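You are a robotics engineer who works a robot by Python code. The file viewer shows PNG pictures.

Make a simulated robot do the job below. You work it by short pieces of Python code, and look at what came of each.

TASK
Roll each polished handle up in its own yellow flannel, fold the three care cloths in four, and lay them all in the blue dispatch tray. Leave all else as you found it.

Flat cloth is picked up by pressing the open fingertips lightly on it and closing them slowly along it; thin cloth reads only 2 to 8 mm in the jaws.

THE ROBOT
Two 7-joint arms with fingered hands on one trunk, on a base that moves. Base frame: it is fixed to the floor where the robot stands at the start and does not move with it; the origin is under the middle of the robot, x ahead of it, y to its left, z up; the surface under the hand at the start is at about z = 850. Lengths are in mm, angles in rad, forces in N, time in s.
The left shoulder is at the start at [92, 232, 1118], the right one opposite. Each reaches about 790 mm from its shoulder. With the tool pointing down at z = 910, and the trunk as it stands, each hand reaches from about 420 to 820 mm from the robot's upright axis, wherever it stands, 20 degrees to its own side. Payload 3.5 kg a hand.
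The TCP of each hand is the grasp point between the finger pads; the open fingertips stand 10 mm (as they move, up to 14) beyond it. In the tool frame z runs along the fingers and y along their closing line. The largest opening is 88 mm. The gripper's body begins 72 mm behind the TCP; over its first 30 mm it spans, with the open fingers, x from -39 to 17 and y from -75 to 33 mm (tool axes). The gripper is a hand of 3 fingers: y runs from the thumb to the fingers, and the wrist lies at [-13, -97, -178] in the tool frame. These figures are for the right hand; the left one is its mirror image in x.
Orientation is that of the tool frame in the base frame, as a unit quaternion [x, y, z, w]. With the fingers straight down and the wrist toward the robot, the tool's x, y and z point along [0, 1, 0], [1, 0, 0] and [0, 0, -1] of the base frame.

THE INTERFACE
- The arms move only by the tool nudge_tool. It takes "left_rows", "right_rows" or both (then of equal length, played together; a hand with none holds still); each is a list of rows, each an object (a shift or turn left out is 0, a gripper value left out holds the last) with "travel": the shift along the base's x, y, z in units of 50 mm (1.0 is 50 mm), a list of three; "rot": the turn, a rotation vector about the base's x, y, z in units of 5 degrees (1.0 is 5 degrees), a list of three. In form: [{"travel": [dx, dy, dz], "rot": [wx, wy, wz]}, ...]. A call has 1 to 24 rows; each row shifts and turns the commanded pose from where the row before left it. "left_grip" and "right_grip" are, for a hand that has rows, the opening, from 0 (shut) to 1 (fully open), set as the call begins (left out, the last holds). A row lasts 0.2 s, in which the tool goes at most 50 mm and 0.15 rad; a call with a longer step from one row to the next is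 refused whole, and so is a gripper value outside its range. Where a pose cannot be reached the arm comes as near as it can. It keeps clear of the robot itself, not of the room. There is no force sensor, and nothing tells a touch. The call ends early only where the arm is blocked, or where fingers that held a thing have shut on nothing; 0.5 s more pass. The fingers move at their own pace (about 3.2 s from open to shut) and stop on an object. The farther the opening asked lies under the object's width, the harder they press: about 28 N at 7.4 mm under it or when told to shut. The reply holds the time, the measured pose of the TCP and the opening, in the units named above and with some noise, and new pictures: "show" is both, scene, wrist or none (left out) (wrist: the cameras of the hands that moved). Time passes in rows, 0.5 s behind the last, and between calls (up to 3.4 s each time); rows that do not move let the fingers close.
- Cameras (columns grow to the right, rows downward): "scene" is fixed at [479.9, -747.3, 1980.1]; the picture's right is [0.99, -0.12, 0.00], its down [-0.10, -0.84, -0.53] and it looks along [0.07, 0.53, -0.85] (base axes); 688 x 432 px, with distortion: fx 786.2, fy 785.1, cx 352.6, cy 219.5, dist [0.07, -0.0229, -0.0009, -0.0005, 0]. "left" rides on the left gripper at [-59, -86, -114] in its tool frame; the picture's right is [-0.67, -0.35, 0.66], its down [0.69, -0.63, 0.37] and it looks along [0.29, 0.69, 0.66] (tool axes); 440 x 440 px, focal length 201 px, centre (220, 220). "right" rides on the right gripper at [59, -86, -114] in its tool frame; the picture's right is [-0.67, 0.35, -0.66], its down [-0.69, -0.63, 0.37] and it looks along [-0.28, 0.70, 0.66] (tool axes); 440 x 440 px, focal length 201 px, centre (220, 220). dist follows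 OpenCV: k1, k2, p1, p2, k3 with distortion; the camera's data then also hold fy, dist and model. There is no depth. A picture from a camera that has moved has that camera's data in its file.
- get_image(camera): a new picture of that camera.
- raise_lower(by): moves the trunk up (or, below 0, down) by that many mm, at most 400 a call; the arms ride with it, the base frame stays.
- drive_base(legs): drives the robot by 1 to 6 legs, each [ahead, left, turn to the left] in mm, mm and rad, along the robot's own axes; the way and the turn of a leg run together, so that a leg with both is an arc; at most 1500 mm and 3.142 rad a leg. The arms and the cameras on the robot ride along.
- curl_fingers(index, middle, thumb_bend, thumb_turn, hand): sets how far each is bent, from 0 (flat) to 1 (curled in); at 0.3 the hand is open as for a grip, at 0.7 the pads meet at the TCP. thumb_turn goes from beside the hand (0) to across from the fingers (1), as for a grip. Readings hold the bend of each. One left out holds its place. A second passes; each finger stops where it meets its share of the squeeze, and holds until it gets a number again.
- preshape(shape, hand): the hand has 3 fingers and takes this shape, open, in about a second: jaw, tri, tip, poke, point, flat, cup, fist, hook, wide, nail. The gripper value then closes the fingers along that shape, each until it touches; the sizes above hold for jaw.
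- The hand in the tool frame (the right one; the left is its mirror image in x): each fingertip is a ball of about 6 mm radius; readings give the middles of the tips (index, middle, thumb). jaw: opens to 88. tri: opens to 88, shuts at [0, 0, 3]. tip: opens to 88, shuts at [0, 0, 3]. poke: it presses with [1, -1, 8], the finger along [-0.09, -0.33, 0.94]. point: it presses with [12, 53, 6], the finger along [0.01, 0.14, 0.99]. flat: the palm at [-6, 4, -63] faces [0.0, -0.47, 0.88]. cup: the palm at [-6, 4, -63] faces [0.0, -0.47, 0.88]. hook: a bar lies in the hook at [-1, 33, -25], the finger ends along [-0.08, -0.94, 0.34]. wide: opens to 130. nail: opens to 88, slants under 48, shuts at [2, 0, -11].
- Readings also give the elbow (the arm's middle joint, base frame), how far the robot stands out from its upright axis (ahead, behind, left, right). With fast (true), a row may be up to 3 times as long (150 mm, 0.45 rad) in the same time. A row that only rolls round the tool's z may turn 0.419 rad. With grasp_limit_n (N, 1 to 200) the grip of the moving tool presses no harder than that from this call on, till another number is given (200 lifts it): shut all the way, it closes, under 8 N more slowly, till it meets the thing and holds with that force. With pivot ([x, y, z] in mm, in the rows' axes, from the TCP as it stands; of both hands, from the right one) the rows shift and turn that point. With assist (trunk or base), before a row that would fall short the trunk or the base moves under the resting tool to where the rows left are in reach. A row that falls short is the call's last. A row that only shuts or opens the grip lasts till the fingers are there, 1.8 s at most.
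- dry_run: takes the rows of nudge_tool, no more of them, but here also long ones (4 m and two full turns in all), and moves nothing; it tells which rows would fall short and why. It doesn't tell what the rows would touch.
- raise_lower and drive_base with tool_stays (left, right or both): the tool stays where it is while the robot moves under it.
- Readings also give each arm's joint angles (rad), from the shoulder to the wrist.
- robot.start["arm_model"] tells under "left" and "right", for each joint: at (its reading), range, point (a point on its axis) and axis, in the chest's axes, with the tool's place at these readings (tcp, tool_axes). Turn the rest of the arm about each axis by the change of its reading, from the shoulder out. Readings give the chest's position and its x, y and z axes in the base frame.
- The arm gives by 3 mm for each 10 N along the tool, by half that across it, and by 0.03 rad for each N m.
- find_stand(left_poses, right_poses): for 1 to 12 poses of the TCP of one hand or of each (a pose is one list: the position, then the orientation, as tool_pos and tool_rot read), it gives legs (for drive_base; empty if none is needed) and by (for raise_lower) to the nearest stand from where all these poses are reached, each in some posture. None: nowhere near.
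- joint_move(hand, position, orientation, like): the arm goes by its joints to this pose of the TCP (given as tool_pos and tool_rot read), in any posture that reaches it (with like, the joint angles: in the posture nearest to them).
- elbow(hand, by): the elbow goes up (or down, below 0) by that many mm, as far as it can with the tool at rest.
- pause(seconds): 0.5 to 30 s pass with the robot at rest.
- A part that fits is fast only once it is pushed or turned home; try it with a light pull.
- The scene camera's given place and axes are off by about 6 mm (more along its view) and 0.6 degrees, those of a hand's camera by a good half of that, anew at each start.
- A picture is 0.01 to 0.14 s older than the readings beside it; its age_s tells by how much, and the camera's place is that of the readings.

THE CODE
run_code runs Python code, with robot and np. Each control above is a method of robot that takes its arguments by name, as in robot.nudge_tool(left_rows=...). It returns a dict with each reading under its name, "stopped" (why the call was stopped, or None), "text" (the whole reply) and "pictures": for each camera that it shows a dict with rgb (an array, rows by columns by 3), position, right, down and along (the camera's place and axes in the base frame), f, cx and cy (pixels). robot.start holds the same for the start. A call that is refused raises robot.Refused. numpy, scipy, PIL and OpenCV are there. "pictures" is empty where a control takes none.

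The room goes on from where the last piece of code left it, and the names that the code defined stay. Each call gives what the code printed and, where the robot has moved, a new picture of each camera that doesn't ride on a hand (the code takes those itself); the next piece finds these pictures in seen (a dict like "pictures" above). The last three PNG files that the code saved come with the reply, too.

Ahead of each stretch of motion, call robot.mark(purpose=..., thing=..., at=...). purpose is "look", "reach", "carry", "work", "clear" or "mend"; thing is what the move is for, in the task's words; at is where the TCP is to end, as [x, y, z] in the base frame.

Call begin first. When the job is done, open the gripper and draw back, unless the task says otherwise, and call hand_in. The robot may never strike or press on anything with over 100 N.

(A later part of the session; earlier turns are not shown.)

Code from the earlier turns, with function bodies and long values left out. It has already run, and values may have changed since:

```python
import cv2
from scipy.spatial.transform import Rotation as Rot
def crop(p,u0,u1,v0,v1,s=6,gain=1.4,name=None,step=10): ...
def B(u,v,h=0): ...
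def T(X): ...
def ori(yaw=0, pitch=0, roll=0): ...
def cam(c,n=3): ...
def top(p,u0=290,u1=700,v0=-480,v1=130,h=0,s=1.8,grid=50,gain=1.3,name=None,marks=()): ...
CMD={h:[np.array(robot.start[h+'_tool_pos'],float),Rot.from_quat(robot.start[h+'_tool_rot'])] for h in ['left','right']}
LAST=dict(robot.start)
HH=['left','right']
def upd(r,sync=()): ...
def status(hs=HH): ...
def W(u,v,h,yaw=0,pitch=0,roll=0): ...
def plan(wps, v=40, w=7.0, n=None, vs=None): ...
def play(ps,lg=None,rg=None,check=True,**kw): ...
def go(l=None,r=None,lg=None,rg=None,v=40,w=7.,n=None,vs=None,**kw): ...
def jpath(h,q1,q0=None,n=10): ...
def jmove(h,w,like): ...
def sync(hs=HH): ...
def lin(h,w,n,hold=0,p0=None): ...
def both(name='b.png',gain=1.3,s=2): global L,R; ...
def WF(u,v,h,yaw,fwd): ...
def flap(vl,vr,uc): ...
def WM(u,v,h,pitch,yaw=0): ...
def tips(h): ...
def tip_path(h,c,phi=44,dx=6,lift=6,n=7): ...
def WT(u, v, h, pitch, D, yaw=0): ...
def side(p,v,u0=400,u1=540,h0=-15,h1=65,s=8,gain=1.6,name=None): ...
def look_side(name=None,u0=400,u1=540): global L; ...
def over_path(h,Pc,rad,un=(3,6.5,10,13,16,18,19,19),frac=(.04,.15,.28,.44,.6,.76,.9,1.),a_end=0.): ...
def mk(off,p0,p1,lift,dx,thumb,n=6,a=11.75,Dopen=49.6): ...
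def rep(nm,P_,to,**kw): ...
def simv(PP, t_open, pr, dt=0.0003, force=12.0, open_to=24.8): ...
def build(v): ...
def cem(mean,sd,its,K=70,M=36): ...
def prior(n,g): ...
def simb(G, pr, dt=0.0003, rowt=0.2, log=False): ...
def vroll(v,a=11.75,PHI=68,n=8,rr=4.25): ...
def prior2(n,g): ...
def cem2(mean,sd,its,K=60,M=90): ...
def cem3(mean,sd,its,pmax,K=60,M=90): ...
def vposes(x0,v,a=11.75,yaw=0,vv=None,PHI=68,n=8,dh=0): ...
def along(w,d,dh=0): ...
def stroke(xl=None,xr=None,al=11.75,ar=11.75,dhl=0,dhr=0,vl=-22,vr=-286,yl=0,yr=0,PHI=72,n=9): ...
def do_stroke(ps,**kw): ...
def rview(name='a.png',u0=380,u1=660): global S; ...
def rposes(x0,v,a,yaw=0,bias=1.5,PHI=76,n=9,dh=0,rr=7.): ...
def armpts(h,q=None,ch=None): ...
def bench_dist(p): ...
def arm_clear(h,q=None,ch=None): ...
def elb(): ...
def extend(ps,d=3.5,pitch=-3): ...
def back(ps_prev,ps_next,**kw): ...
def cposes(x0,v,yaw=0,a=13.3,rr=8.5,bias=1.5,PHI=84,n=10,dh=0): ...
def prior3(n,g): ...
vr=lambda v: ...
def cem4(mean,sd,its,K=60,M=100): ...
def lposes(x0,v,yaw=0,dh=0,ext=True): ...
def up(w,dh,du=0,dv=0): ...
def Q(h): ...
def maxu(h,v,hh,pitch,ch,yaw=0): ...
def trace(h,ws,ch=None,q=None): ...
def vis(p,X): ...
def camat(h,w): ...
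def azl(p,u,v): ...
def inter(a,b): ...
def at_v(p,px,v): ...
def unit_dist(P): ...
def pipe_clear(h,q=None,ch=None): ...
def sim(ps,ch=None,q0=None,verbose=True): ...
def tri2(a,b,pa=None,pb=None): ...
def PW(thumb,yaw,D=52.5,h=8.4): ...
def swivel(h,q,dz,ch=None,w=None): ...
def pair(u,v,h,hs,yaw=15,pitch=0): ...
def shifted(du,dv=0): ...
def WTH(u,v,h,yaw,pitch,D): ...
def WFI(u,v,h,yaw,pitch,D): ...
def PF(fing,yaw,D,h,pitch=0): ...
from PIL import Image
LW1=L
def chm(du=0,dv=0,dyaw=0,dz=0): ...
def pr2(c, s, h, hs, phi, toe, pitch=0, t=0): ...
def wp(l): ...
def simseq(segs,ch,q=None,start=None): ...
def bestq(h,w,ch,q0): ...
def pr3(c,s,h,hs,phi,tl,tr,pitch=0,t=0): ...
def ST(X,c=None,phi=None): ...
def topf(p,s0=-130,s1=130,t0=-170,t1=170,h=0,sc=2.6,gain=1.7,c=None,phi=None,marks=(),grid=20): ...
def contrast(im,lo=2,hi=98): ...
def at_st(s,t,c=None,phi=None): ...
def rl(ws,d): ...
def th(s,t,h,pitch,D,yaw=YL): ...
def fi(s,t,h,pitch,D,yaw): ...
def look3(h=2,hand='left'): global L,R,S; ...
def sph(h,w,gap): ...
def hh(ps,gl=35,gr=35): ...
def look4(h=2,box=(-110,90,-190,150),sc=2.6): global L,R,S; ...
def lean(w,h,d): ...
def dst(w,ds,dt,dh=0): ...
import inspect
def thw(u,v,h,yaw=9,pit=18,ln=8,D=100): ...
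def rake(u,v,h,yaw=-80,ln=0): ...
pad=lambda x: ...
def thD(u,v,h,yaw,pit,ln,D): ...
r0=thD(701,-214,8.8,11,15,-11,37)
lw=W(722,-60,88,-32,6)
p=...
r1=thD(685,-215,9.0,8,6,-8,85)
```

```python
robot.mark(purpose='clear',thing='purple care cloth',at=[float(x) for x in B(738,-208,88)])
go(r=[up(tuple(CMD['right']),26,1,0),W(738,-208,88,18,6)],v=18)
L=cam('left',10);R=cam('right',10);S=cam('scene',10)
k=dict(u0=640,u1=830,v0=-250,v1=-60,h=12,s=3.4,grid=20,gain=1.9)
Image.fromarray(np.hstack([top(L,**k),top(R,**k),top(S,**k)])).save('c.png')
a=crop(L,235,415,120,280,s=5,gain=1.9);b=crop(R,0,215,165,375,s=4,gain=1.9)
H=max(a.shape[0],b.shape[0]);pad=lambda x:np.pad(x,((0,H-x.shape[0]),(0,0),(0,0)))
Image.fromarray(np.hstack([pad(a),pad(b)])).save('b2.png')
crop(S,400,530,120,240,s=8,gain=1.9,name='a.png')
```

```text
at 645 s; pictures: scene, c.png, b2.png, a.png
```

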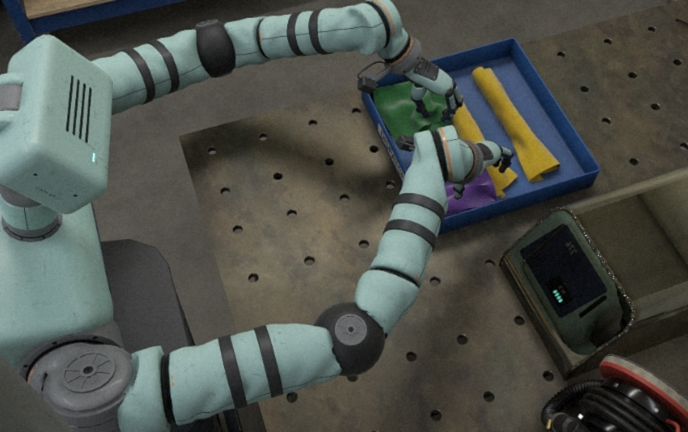

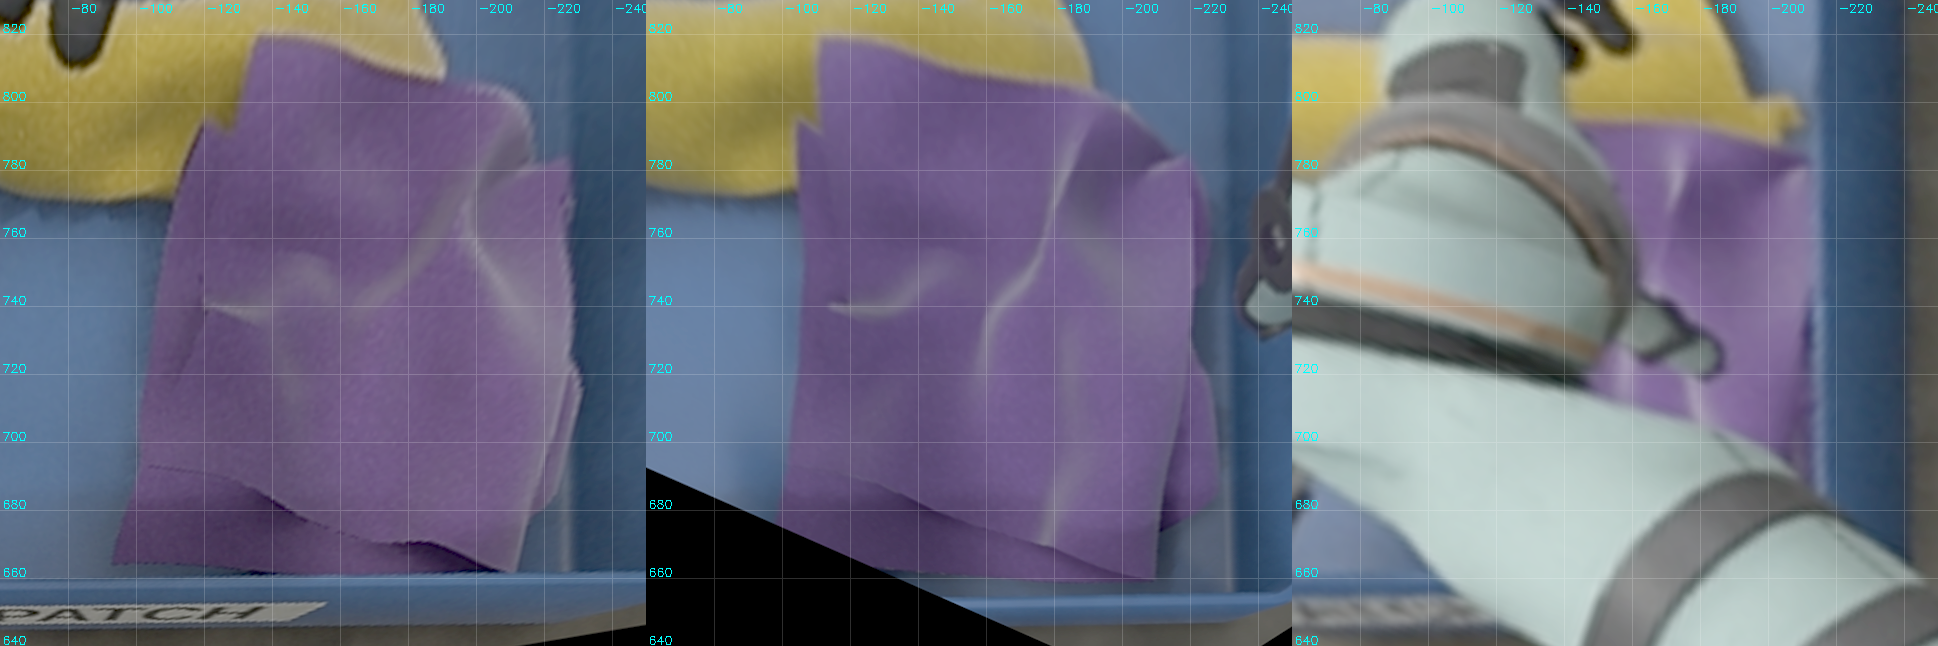

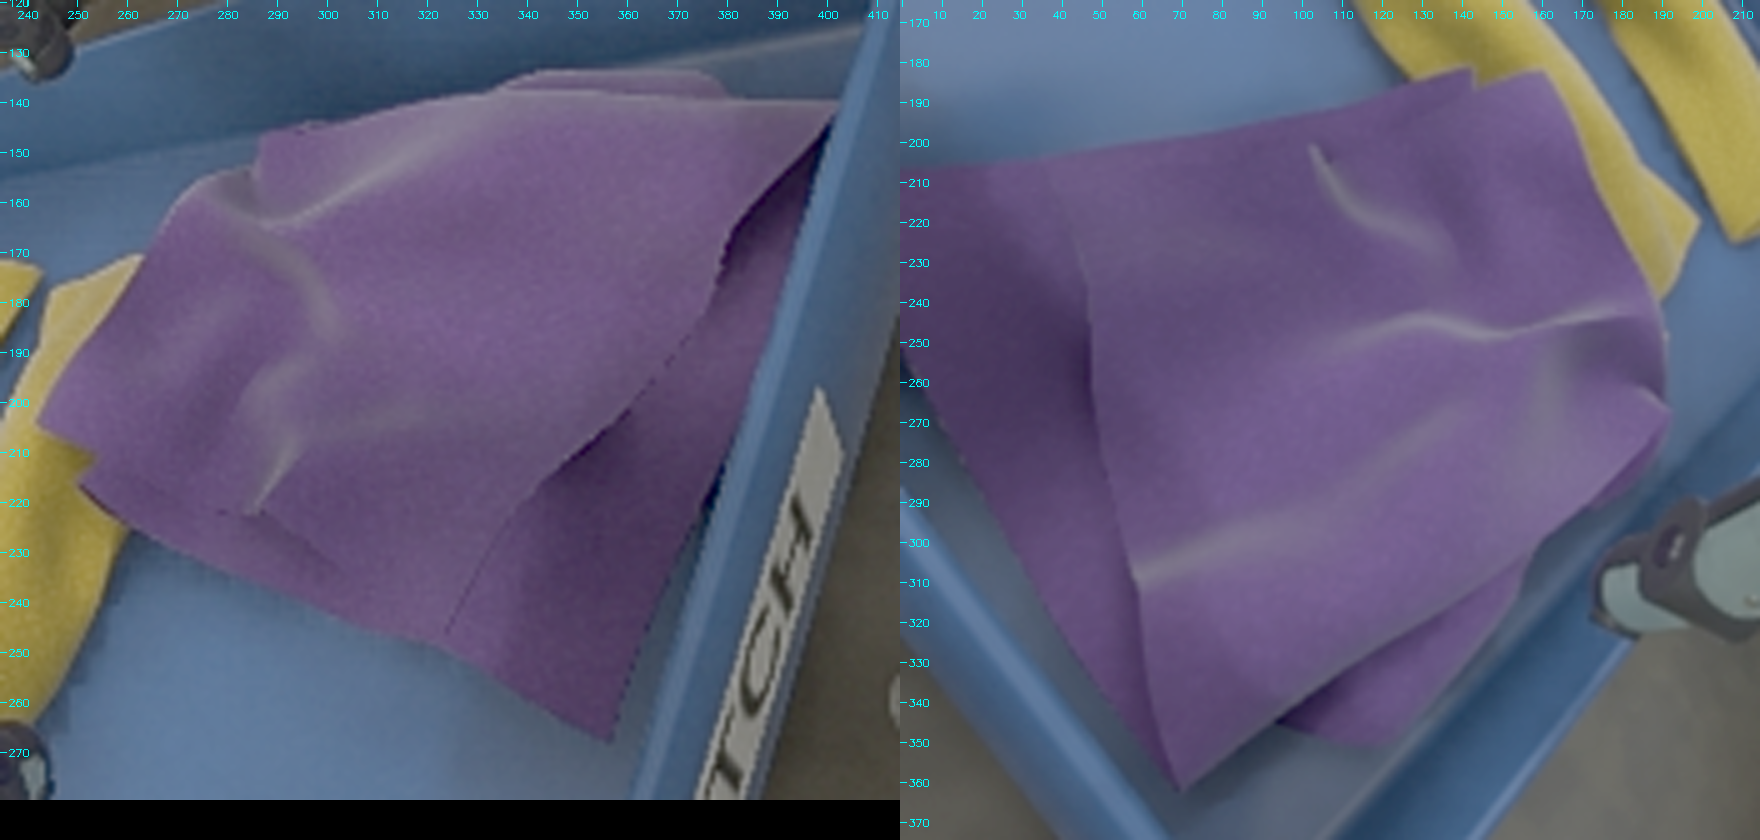

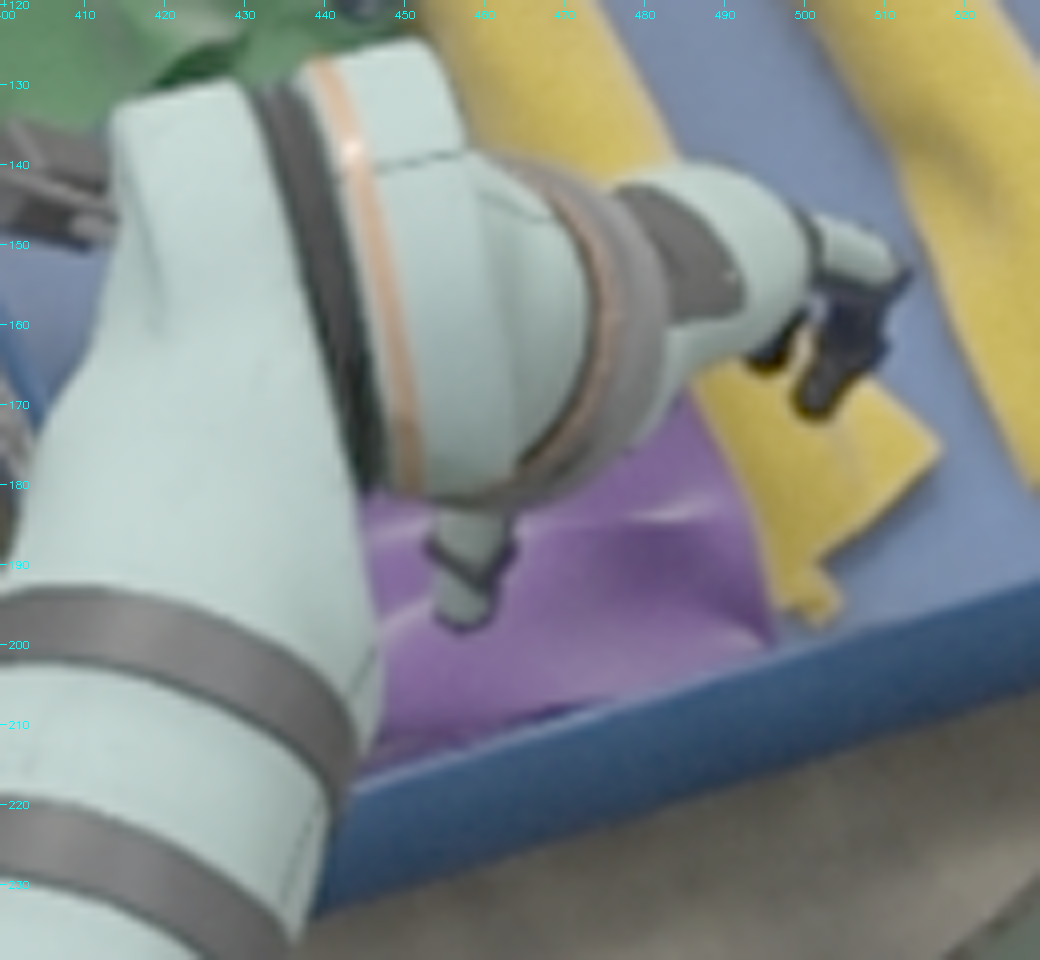

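```python
for n,a_,b_ in [('spine left outer',(242,204),(160,182)),('spine left inner',(250,216.5),(142,181.5)),('spine right',(287,146),(191,266)),('ridge',(286,222),(103,201)),('outer corner',(324,246),(36,204)),('mid',(281,161),(182,243))]:
    print(n,tri2(a_,b_))
top(S,u0=280,u1=640,v0=-900,v1=-400,h=5,s=2.4,grid=50,gain=1.2,name='c.png')
crop(S,230,480,280,432,s=6,gain=1.2,name='a.png');
```

```text
spine left outer (array([ 786. , -123.2,   41.5]), 1.0)
spine left inner (array([ 776. , -113.2,   30.7]), 0.8)
spine right (array([ 769.9, -213.6,   27.1]), 0.7)
ridge (array([ 734.5, -117.5,   20.2]), 0.8)
outer corner (array([ 692.6, -103.2,   14.5]), 0.9)
mid (array([ 768.1, -188.7,   32.6]), 3.8)
at 645 s; pictures: c.png, a.png
```

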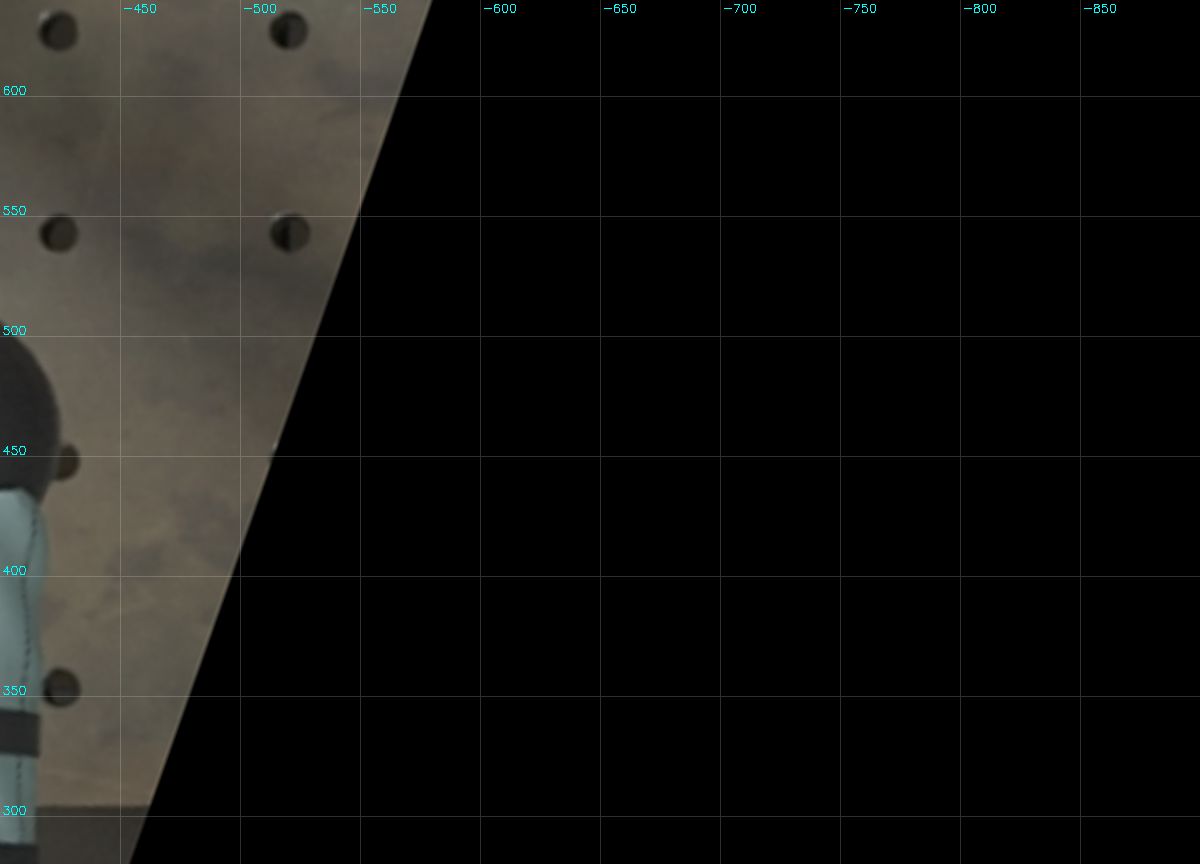

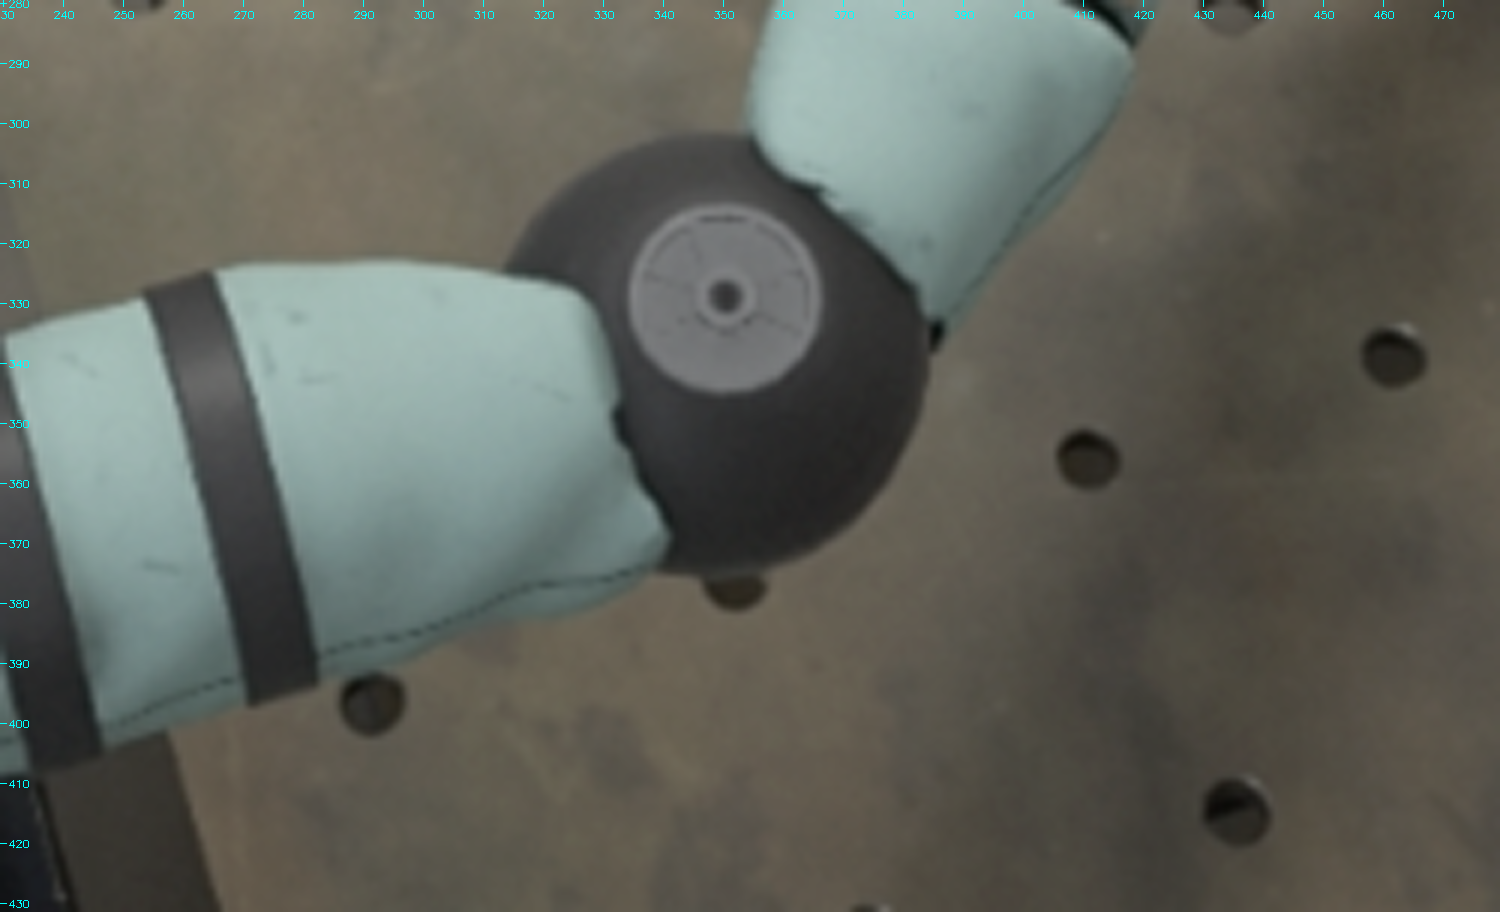

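```python
t0=thw(702,-112,9.6,yaw=6,pit=19,ln=0);t1=thw(679,-109,9.6,yaw=6,pit=18,ln=0)
rA=W(690,-270,100,14,6);rB=W(620,-345,100,8,4);rC=W(585,-385,100,5,2)
p=plan({'left':[W(738,-80,80,-14,12),up(t0,30),t0],'right':[rA,rB,rC]},v=20);q=sim(p);print(hh(p,88,60))
sim({'left':[t1]},q0=q)
```

```text
left 13 err 0 margin 0.89 bench 110 pipe 732 dq 0.13 q [ 1.31  0.49 -0.75  1.31  0.67 -1.48  1.44] elbow [399.  89. 110.]
right 13 err 0 margin 0.50 bench 221 pipe 149 dq 0.11 q [ 1.52  1.24 -1.05  2.01  1.54 -1.55  1.55] elbow [ 334. -651.  250.]
(np.float64(82.0), 1, 0, 0)
left 1 err 0 margin 0.92 bench 99 pipe 730 dq 0.12 q [ 1.26  0.52 -0.73  1.43  0.7  -1.58  1.48] elbow [392. 101.  99.]
at 645 s; pictures: none, as the robot has not moved
```

```python
p=plan({'left':[W(738,-80,80,-14,12),up(t0,30),t0],'right':[W(710,-245,98,15,6),W(670,-290,104,11,5),W(640,-325,105,8,4)]},v=20)
robot.mark(purpose='mend',thing='purple care cloth (top layer)',at=[float(x) for x in t0[0]])
play(p,88,32,grasp_limit_n=200)
status(['left'])
```

```text
left uvh [ 749.6 -108.3   28.2] err [ 1.1 -1.2  0.9] rot err [ 0.   0.7 -0.1] gap 81.7 bend [0.31, 0.3, 0.34, 0.98] 
     tips [[796.1, -108.9, 39.8], [796.7, -93.5, 40.8], [702.8, -113.5, 11.9]] q [1.312, 0.494, -0.744, 1.311, 0.684, -1.496, 1.436]
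at 648 s; pictures: scene
```

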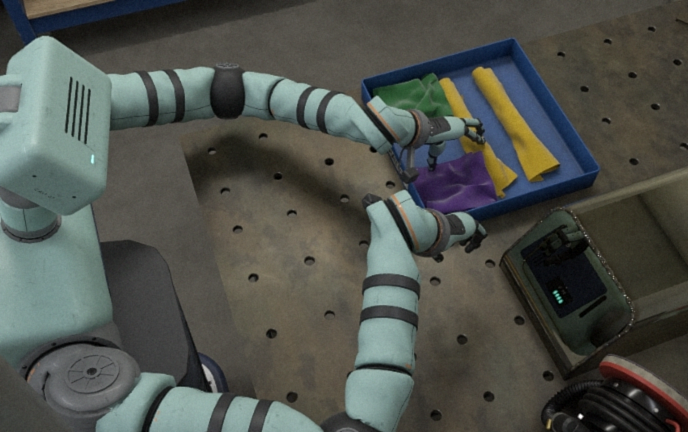

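```python
t1=thw(676,-108,9.8,yaw=6,pit=17,ln=0)
go([t1],v=7)
status(['left'])
robot.mark(purpose='clear',thing='purple care cloth',at=[float(x) for x in B(705,-90,110)])
go([up(t1,30,4,0),W(712,-85,105,-8,8)],lg=None,v=22)
L=cam('left',10);S=cam('scene',10)
k=dict(u0=640,u1=830,v0=-250,v1=-60,h=12,s=3.4,grid=20,gain=1.9)
Image.fromarray(np.hstack([top(L,**k),top(S,**k)])).save('c.png')
both('b.png',gain=1.6)
```

```text
left uvh [ 724.7 -103.8   25.4] err [ 1.6 -0.8 -0.5] rot err [-0.1  0.3 -0. ] gap 81.5 bend [0.31, 0.3, 0.34, 1.0] 
     tips [[772.4, -104.1, 36.2], [772.1, -89.0, 36.6], [677.5, -112.4, 11.5]] q [1.257, 0.52, -0.71, 1.44, 0.733, -1.609, 1.477]
at 652 s; pictures: scene, c.png, b.png
```

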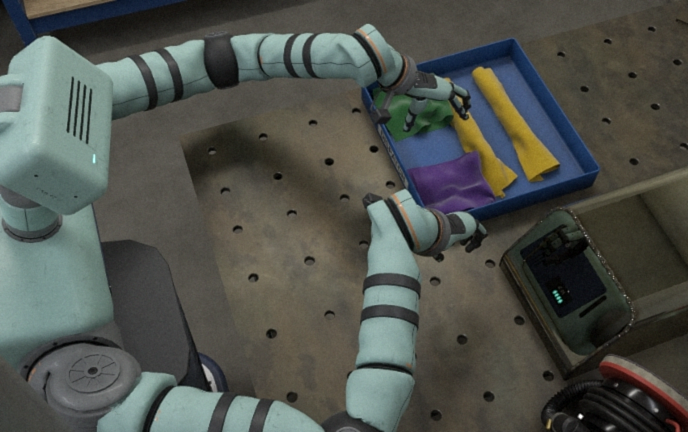

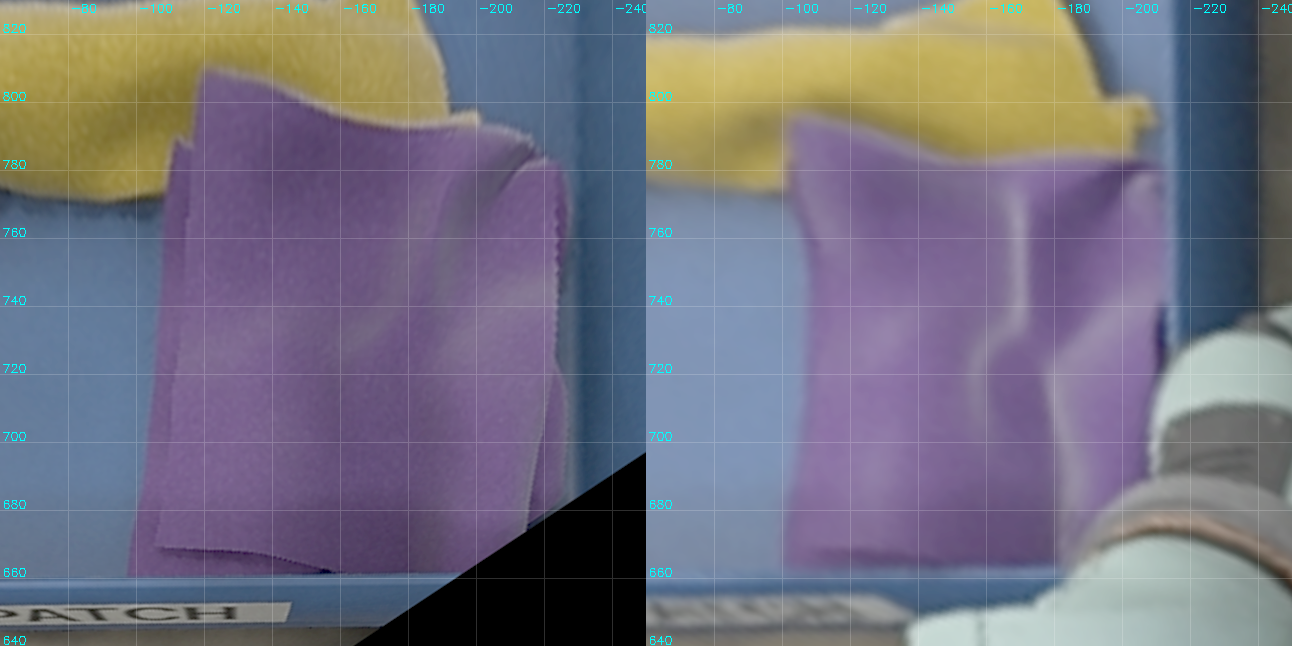

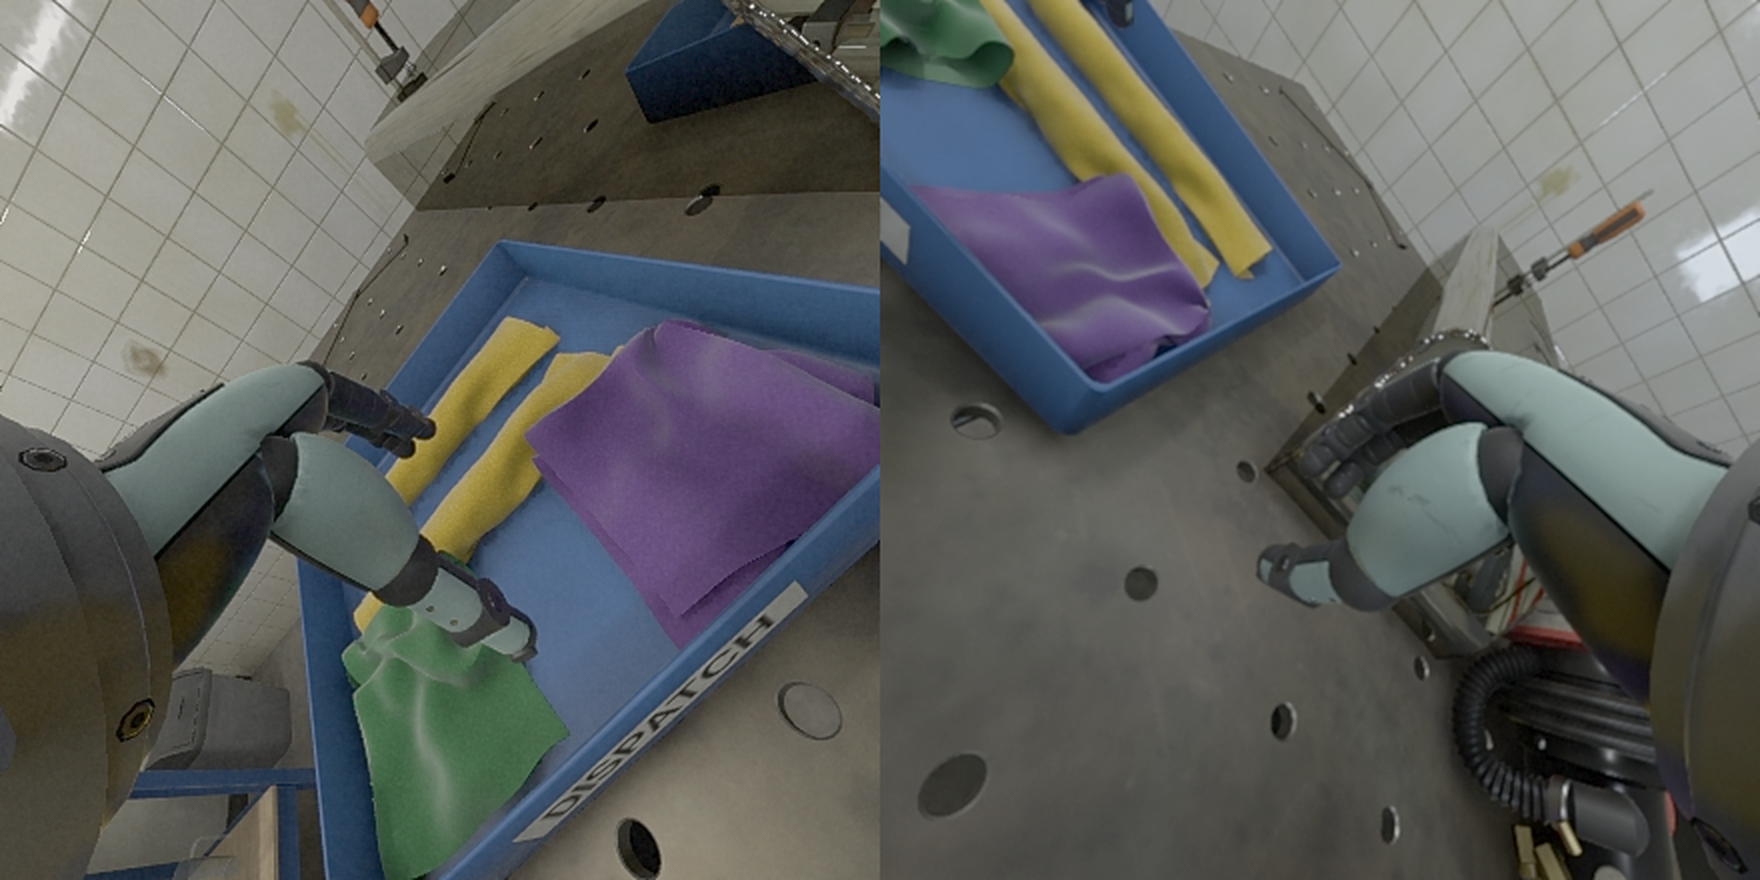

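```python
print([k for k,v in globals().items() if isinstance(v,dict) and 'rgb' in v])
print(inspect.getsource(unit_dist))
ch=chm(0,0,0,95)
q0={h:Q(h) for h in HH}
for yaw in (0,-15,-30,15):
    w=W(440,-612,8,yaw,0)
    sv=list(CMD['right']);CMD['right']=list(up(tuple(sv),95,-38))
    p=plan({'right':[W(520,-480,130,yaw*.6,0),up(w,60),w]},v=30);print(yaw);sim(p,ch=ch)
    CMD['right']=sv
```

```text
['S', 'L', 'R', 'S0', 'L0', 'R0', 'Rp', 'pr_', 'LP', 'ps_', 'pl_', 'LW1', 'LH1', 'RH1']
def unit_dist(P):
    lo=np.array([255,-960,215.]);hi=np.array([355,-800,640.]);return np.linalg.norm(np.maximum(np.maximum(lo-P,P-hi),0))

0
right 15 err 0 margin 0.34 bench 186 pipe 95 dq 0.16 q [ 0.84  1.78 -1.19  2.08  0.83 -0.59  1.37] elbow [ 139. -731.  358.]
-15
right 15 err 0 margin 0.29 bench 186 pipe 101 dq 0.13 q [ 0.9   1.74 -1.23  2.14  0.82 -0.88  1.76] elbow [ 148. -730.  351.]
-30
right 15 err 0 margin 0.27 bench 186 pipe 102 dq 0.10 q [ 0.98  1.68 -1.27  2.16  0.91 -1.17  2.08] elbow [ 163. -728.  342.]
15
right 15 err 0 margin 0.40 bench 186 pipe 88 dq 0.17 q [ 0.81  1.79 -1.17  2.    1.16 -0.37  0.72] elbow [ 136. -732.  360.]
at 652 s; pictures: none, as the robot has not moved
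```

```python
ims=[]
for k in ['LW1','LH1','RH1','LP']:
    p_=globals()[k];print(k,T(np.array(p_['position'])).round(),p_['rgb'].shape)
    ims.append(cv2.resize(np.clip(255*((p_['rgb']/255.)**(1/1.2)),0,255).astype(np.uint8),(660,660)))
Image.fromarray(np.vstack([np.hstack(ims[:2]),np.hstack(ims[2:])])).save('a.png')
top(LW1,u0=280,u1=600,v0=-900,v1=-500,h=5,s=2.6,grid=50,gain=1.0,name='c.png');
```

```text
LW1 [ 404. -376.  193.] (440, 440, 3)
LH1 [ 452. -127.  366.] (440, 440, 3)
RH1 [ 361. -214.  362.] (440, 440, 3)
LP [479. -82. 205.] (440, 440, 3)
at 652 s; pictures: a.png, c.png
```

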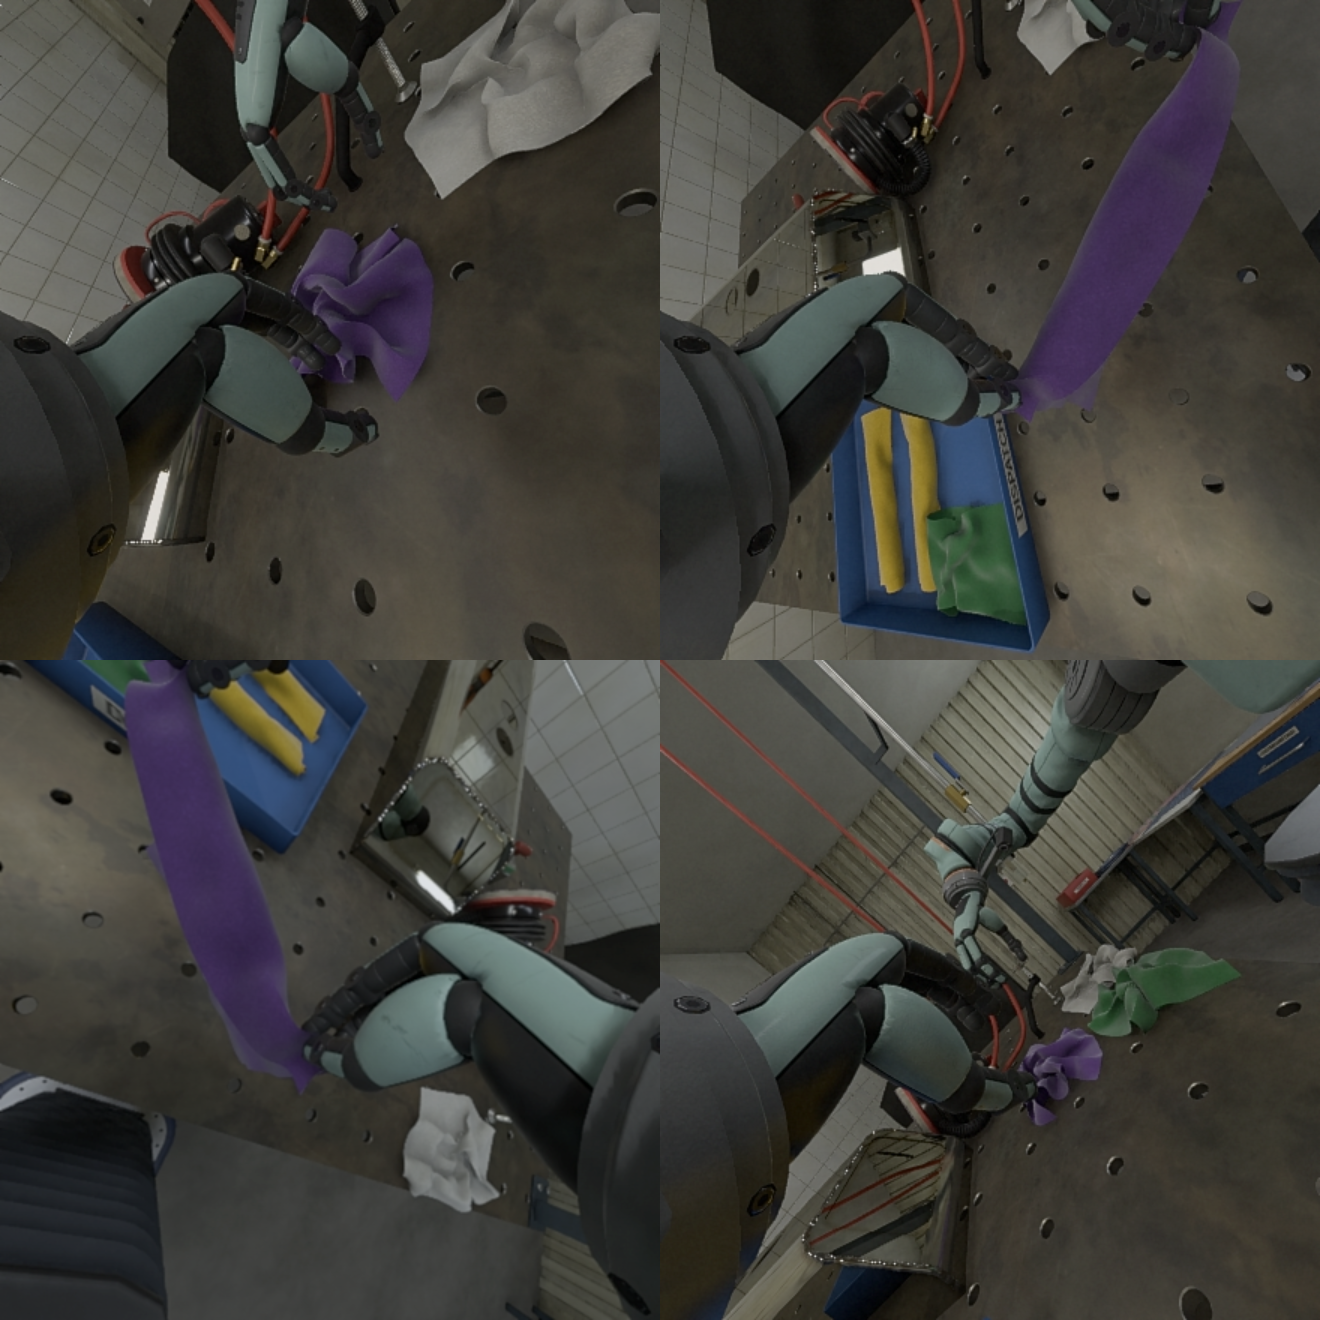

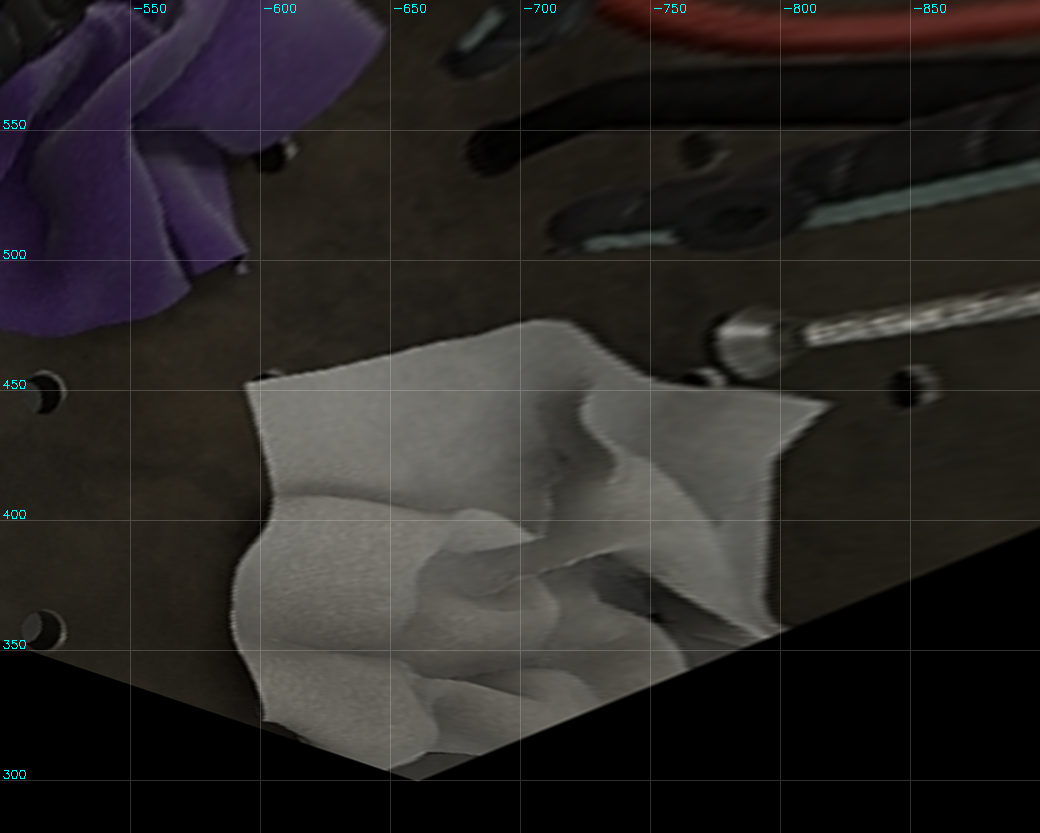

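```python
robot.mark(purpose='reach',thing='white care cloth',at=[float(x) for x in B(440,-600,95)])
r=upd(robot.raise_lower(by=95));print(r['stopped']);sync();status()
p=plan({'left':[W(620,-95,170,-30,4),W(540,-130,130,-55,0)],'right':[W(530,-450,160,-12,0),W(455,-575,110,-25,0)]},v=34);sim(p);print(hh(p,60,30))
```

```text
None
left uvh [714.4 -85.8 196.3] err [0. 0. 0.] rot err [0. 0. 0.] gap 82.2 bend [0.31, 0.3, 0.34, 0.97] 
     tips [[761.7, -97.7, 199.6], [765.1, -83.0, 199.8], [665.6, -79.4, 189.0]] q [1.278, 0.459, -0.476, 1.192, 1.035, -1.599, 0.944]
right uvh [ 642.4 -324.4  197.1] err [0. 0. 0.] rot err [0. 0. 0.] gap 32.6 bend [0.56, 0.55, 0.55, 1.0] 
     tips [[663.4, -316.3, 195.5], [665.4, -330.0, 195.7], [620.3, -326.7, 194.4]] q [1.438, 0.848, -1.016, 1.566, 1.41, -1.506, 1.332]
left 11 err 0 margin 0.77 bench 185 pipe 747 dq 0.08 q [ 0.97  0.59 -0.51  1.75  1.59 -1.72  0.51] elbow [323. 149. 182.]
right 11 err 0 margin 0.25 bench 288 pipe 99 dq 0.11 q [ 0.95  1.7  -1.05  2.26  1.26 -1.36  1.9 ] elbow [ 157. -728.  373.]
(np.float64(125.9), 0, 0, 0)
at 653 s; pictures: scene
```

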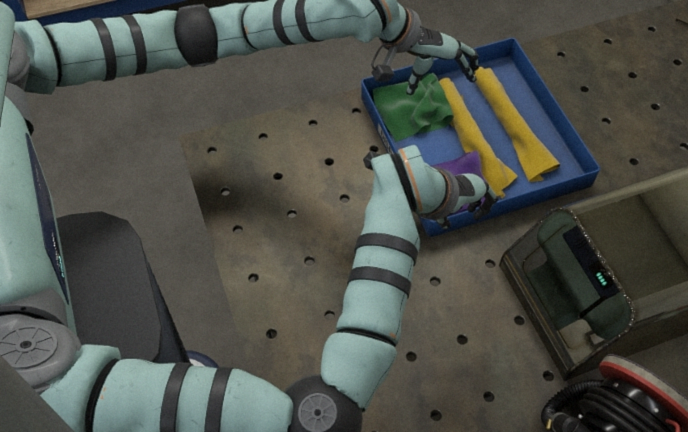

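```python
p=plan({'left':[W(625,-100,170,-35,4),W(550,-150,135,-68,0)],'right':[W(545,-440,160,-12,0),W(465,-555,115,-25,0)]},v=34)
play(p,32,14)
status();print('pipe',pipe_clear('right'),T(np.array(LAST['right_elbow'])).round())
L=cam('left',8);R=cam('right',8)
k=dict(u0=280,u1=560,v0=-880,v1=-540,h=5,s=2.8,grid=50,gain=1.0)
Image.fromarray(np.hstack([top(L,**k),top(R,**k)])).save('c.png');both('b.png',gain=1.2)
```

```text
left uvh [ 548.2 -149.5  137.9] err [-1.8  0.5  2.9] rot err [0.3 0.  0.1] gap 33.5 bend [0.56, 0.56, 0.54, 1.0] 
     tips [[551.1, -172.1, 134.2], [564.8, -166.9, 134.4], [540.6, -128.4, 136.2]] q [1.044, 0.527, -0.496, 1.607, 1.726, -1.77, 0.271]
right uvh [ 463.3 -555.6  116.5] err [-1.7 -0.6  1.5] rot err [-0.1 -0.1 -0.1] gap 14.6 bend [0.64, 0.64, 0.64, 1.0] 
     tips [[477.2, -557.5, 112.9], [471.4, -569.4, 113.7], [451.8, -549.6, 115.0]] q [1.007, 1.634, -1.038, 2.269, 1.316, -1.477, 1.963]
pipe 108.7662556956793 [ 172. -725.  364.]
at 657 s; pictures: scene, c.png, b.png
```

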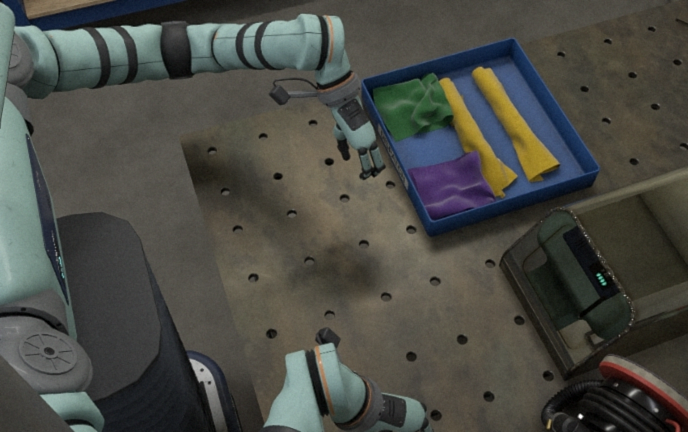

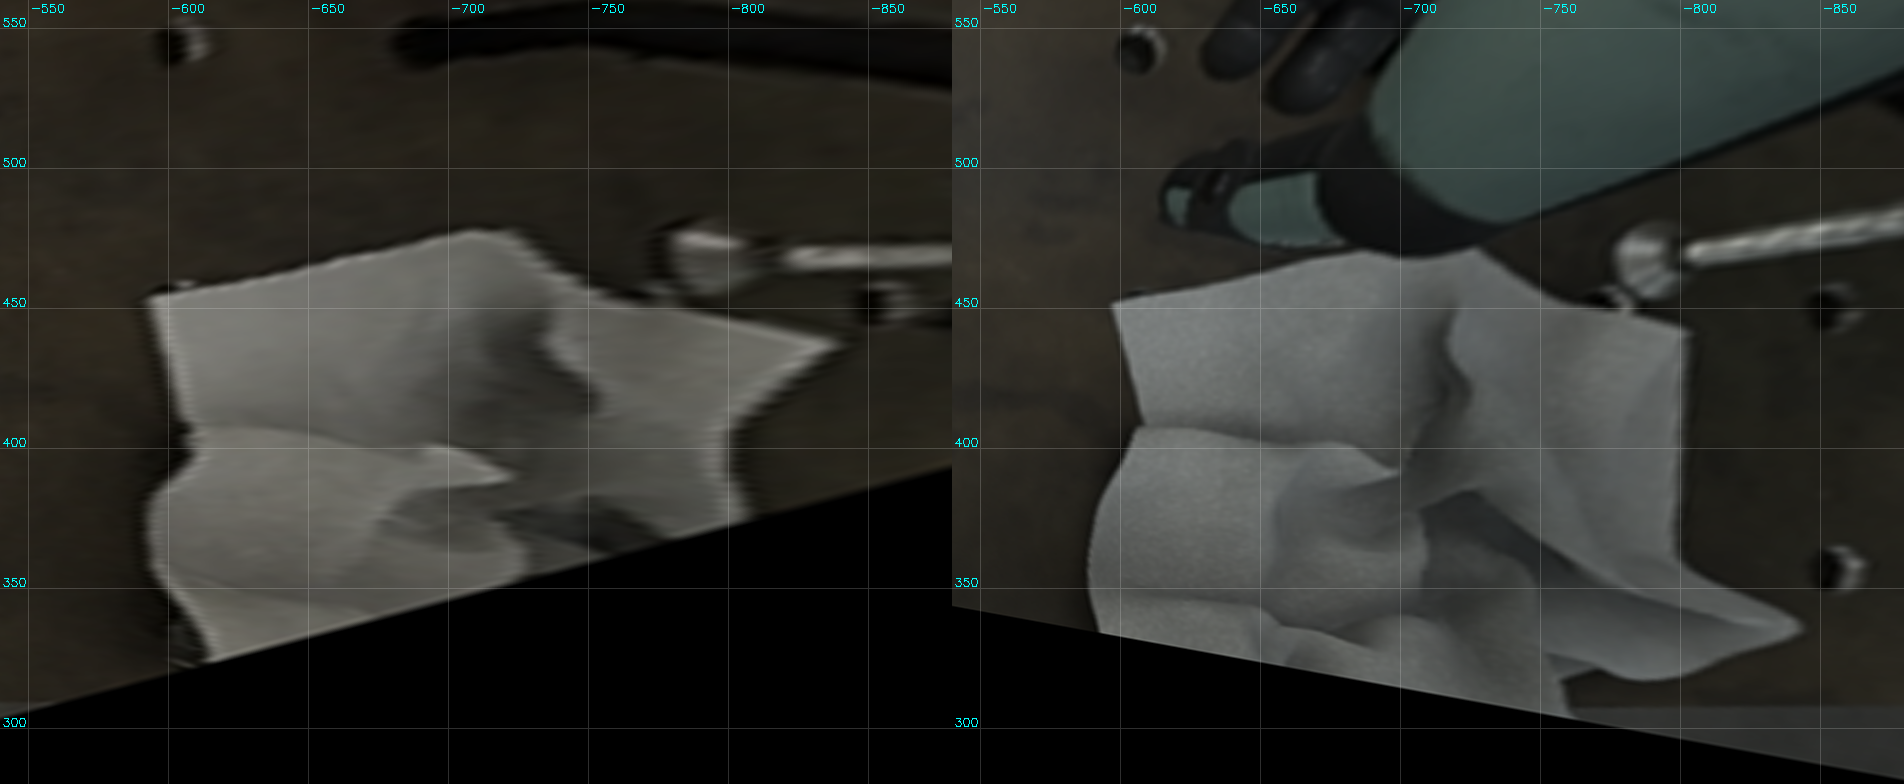

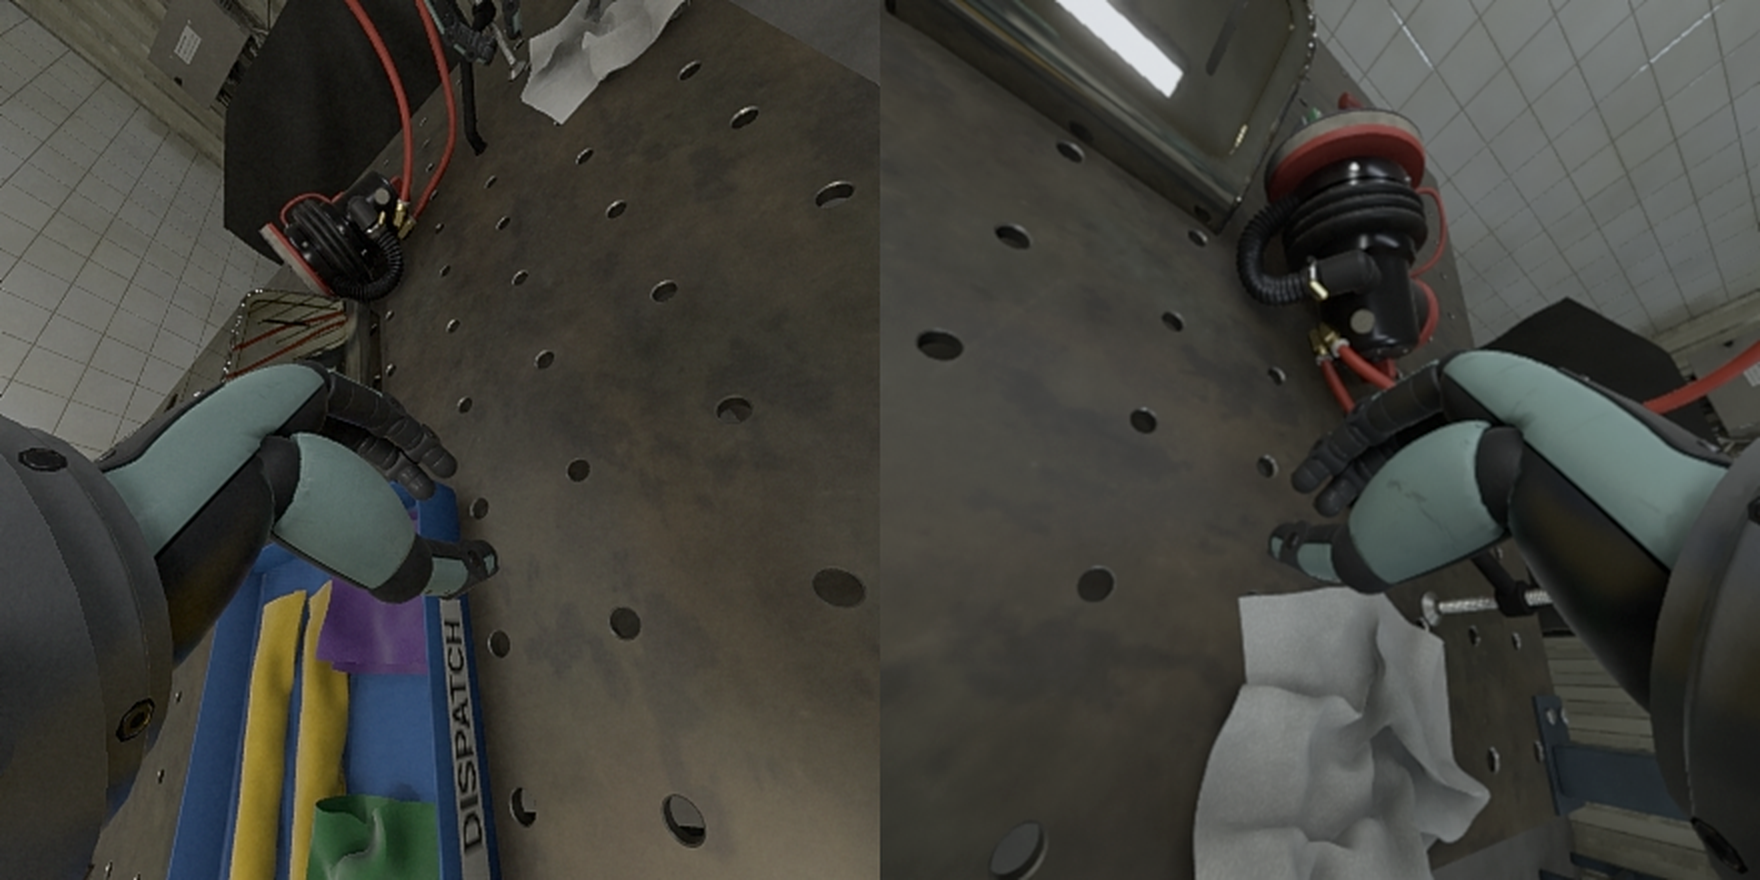

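```python
w0=W(432,-636,6.5,-22,0)
p=plan({'right':[W(440,-620,55,-22,0),w0]},v=20);q=sim(p)
sv=list(CMD['right']);CMD['right']=list(w0)
sl=[W(419,-585,6.5,-20,0),W(412,-480,6.5,-12,0),W(424,-380,6.5,-4,0),W(478,-290,6.5,2,0),W(520,-248,6.5,4,0)]
p2=plan({'right':sl},v=24);sim(p2,q0=q);print(hh({'left':[tuple(CMD['left'])]*len(p2['right']),'right':p2['right']},32,10))
CMD['right']=sv
```

```text
right 9 err 0 margin 0.27 bench 184 pipe 98 dq 0.10 q [ 0.66  1.69 -1.13  2.1   0.81 -0.94  1.83] elbow [ 137. -736.  348.]
right 19 err 0 margin 0.15 bench 179 pipe 102 dq 0.09 q [ 1.07  0.6  -1.14  1.8   0.99 -1.68  1.82] elbow [ 331. -539.  192.]
(np.float64(69.3), 18, 7, 2)
at 657 s; pictures: none, as the robot has not moved
```

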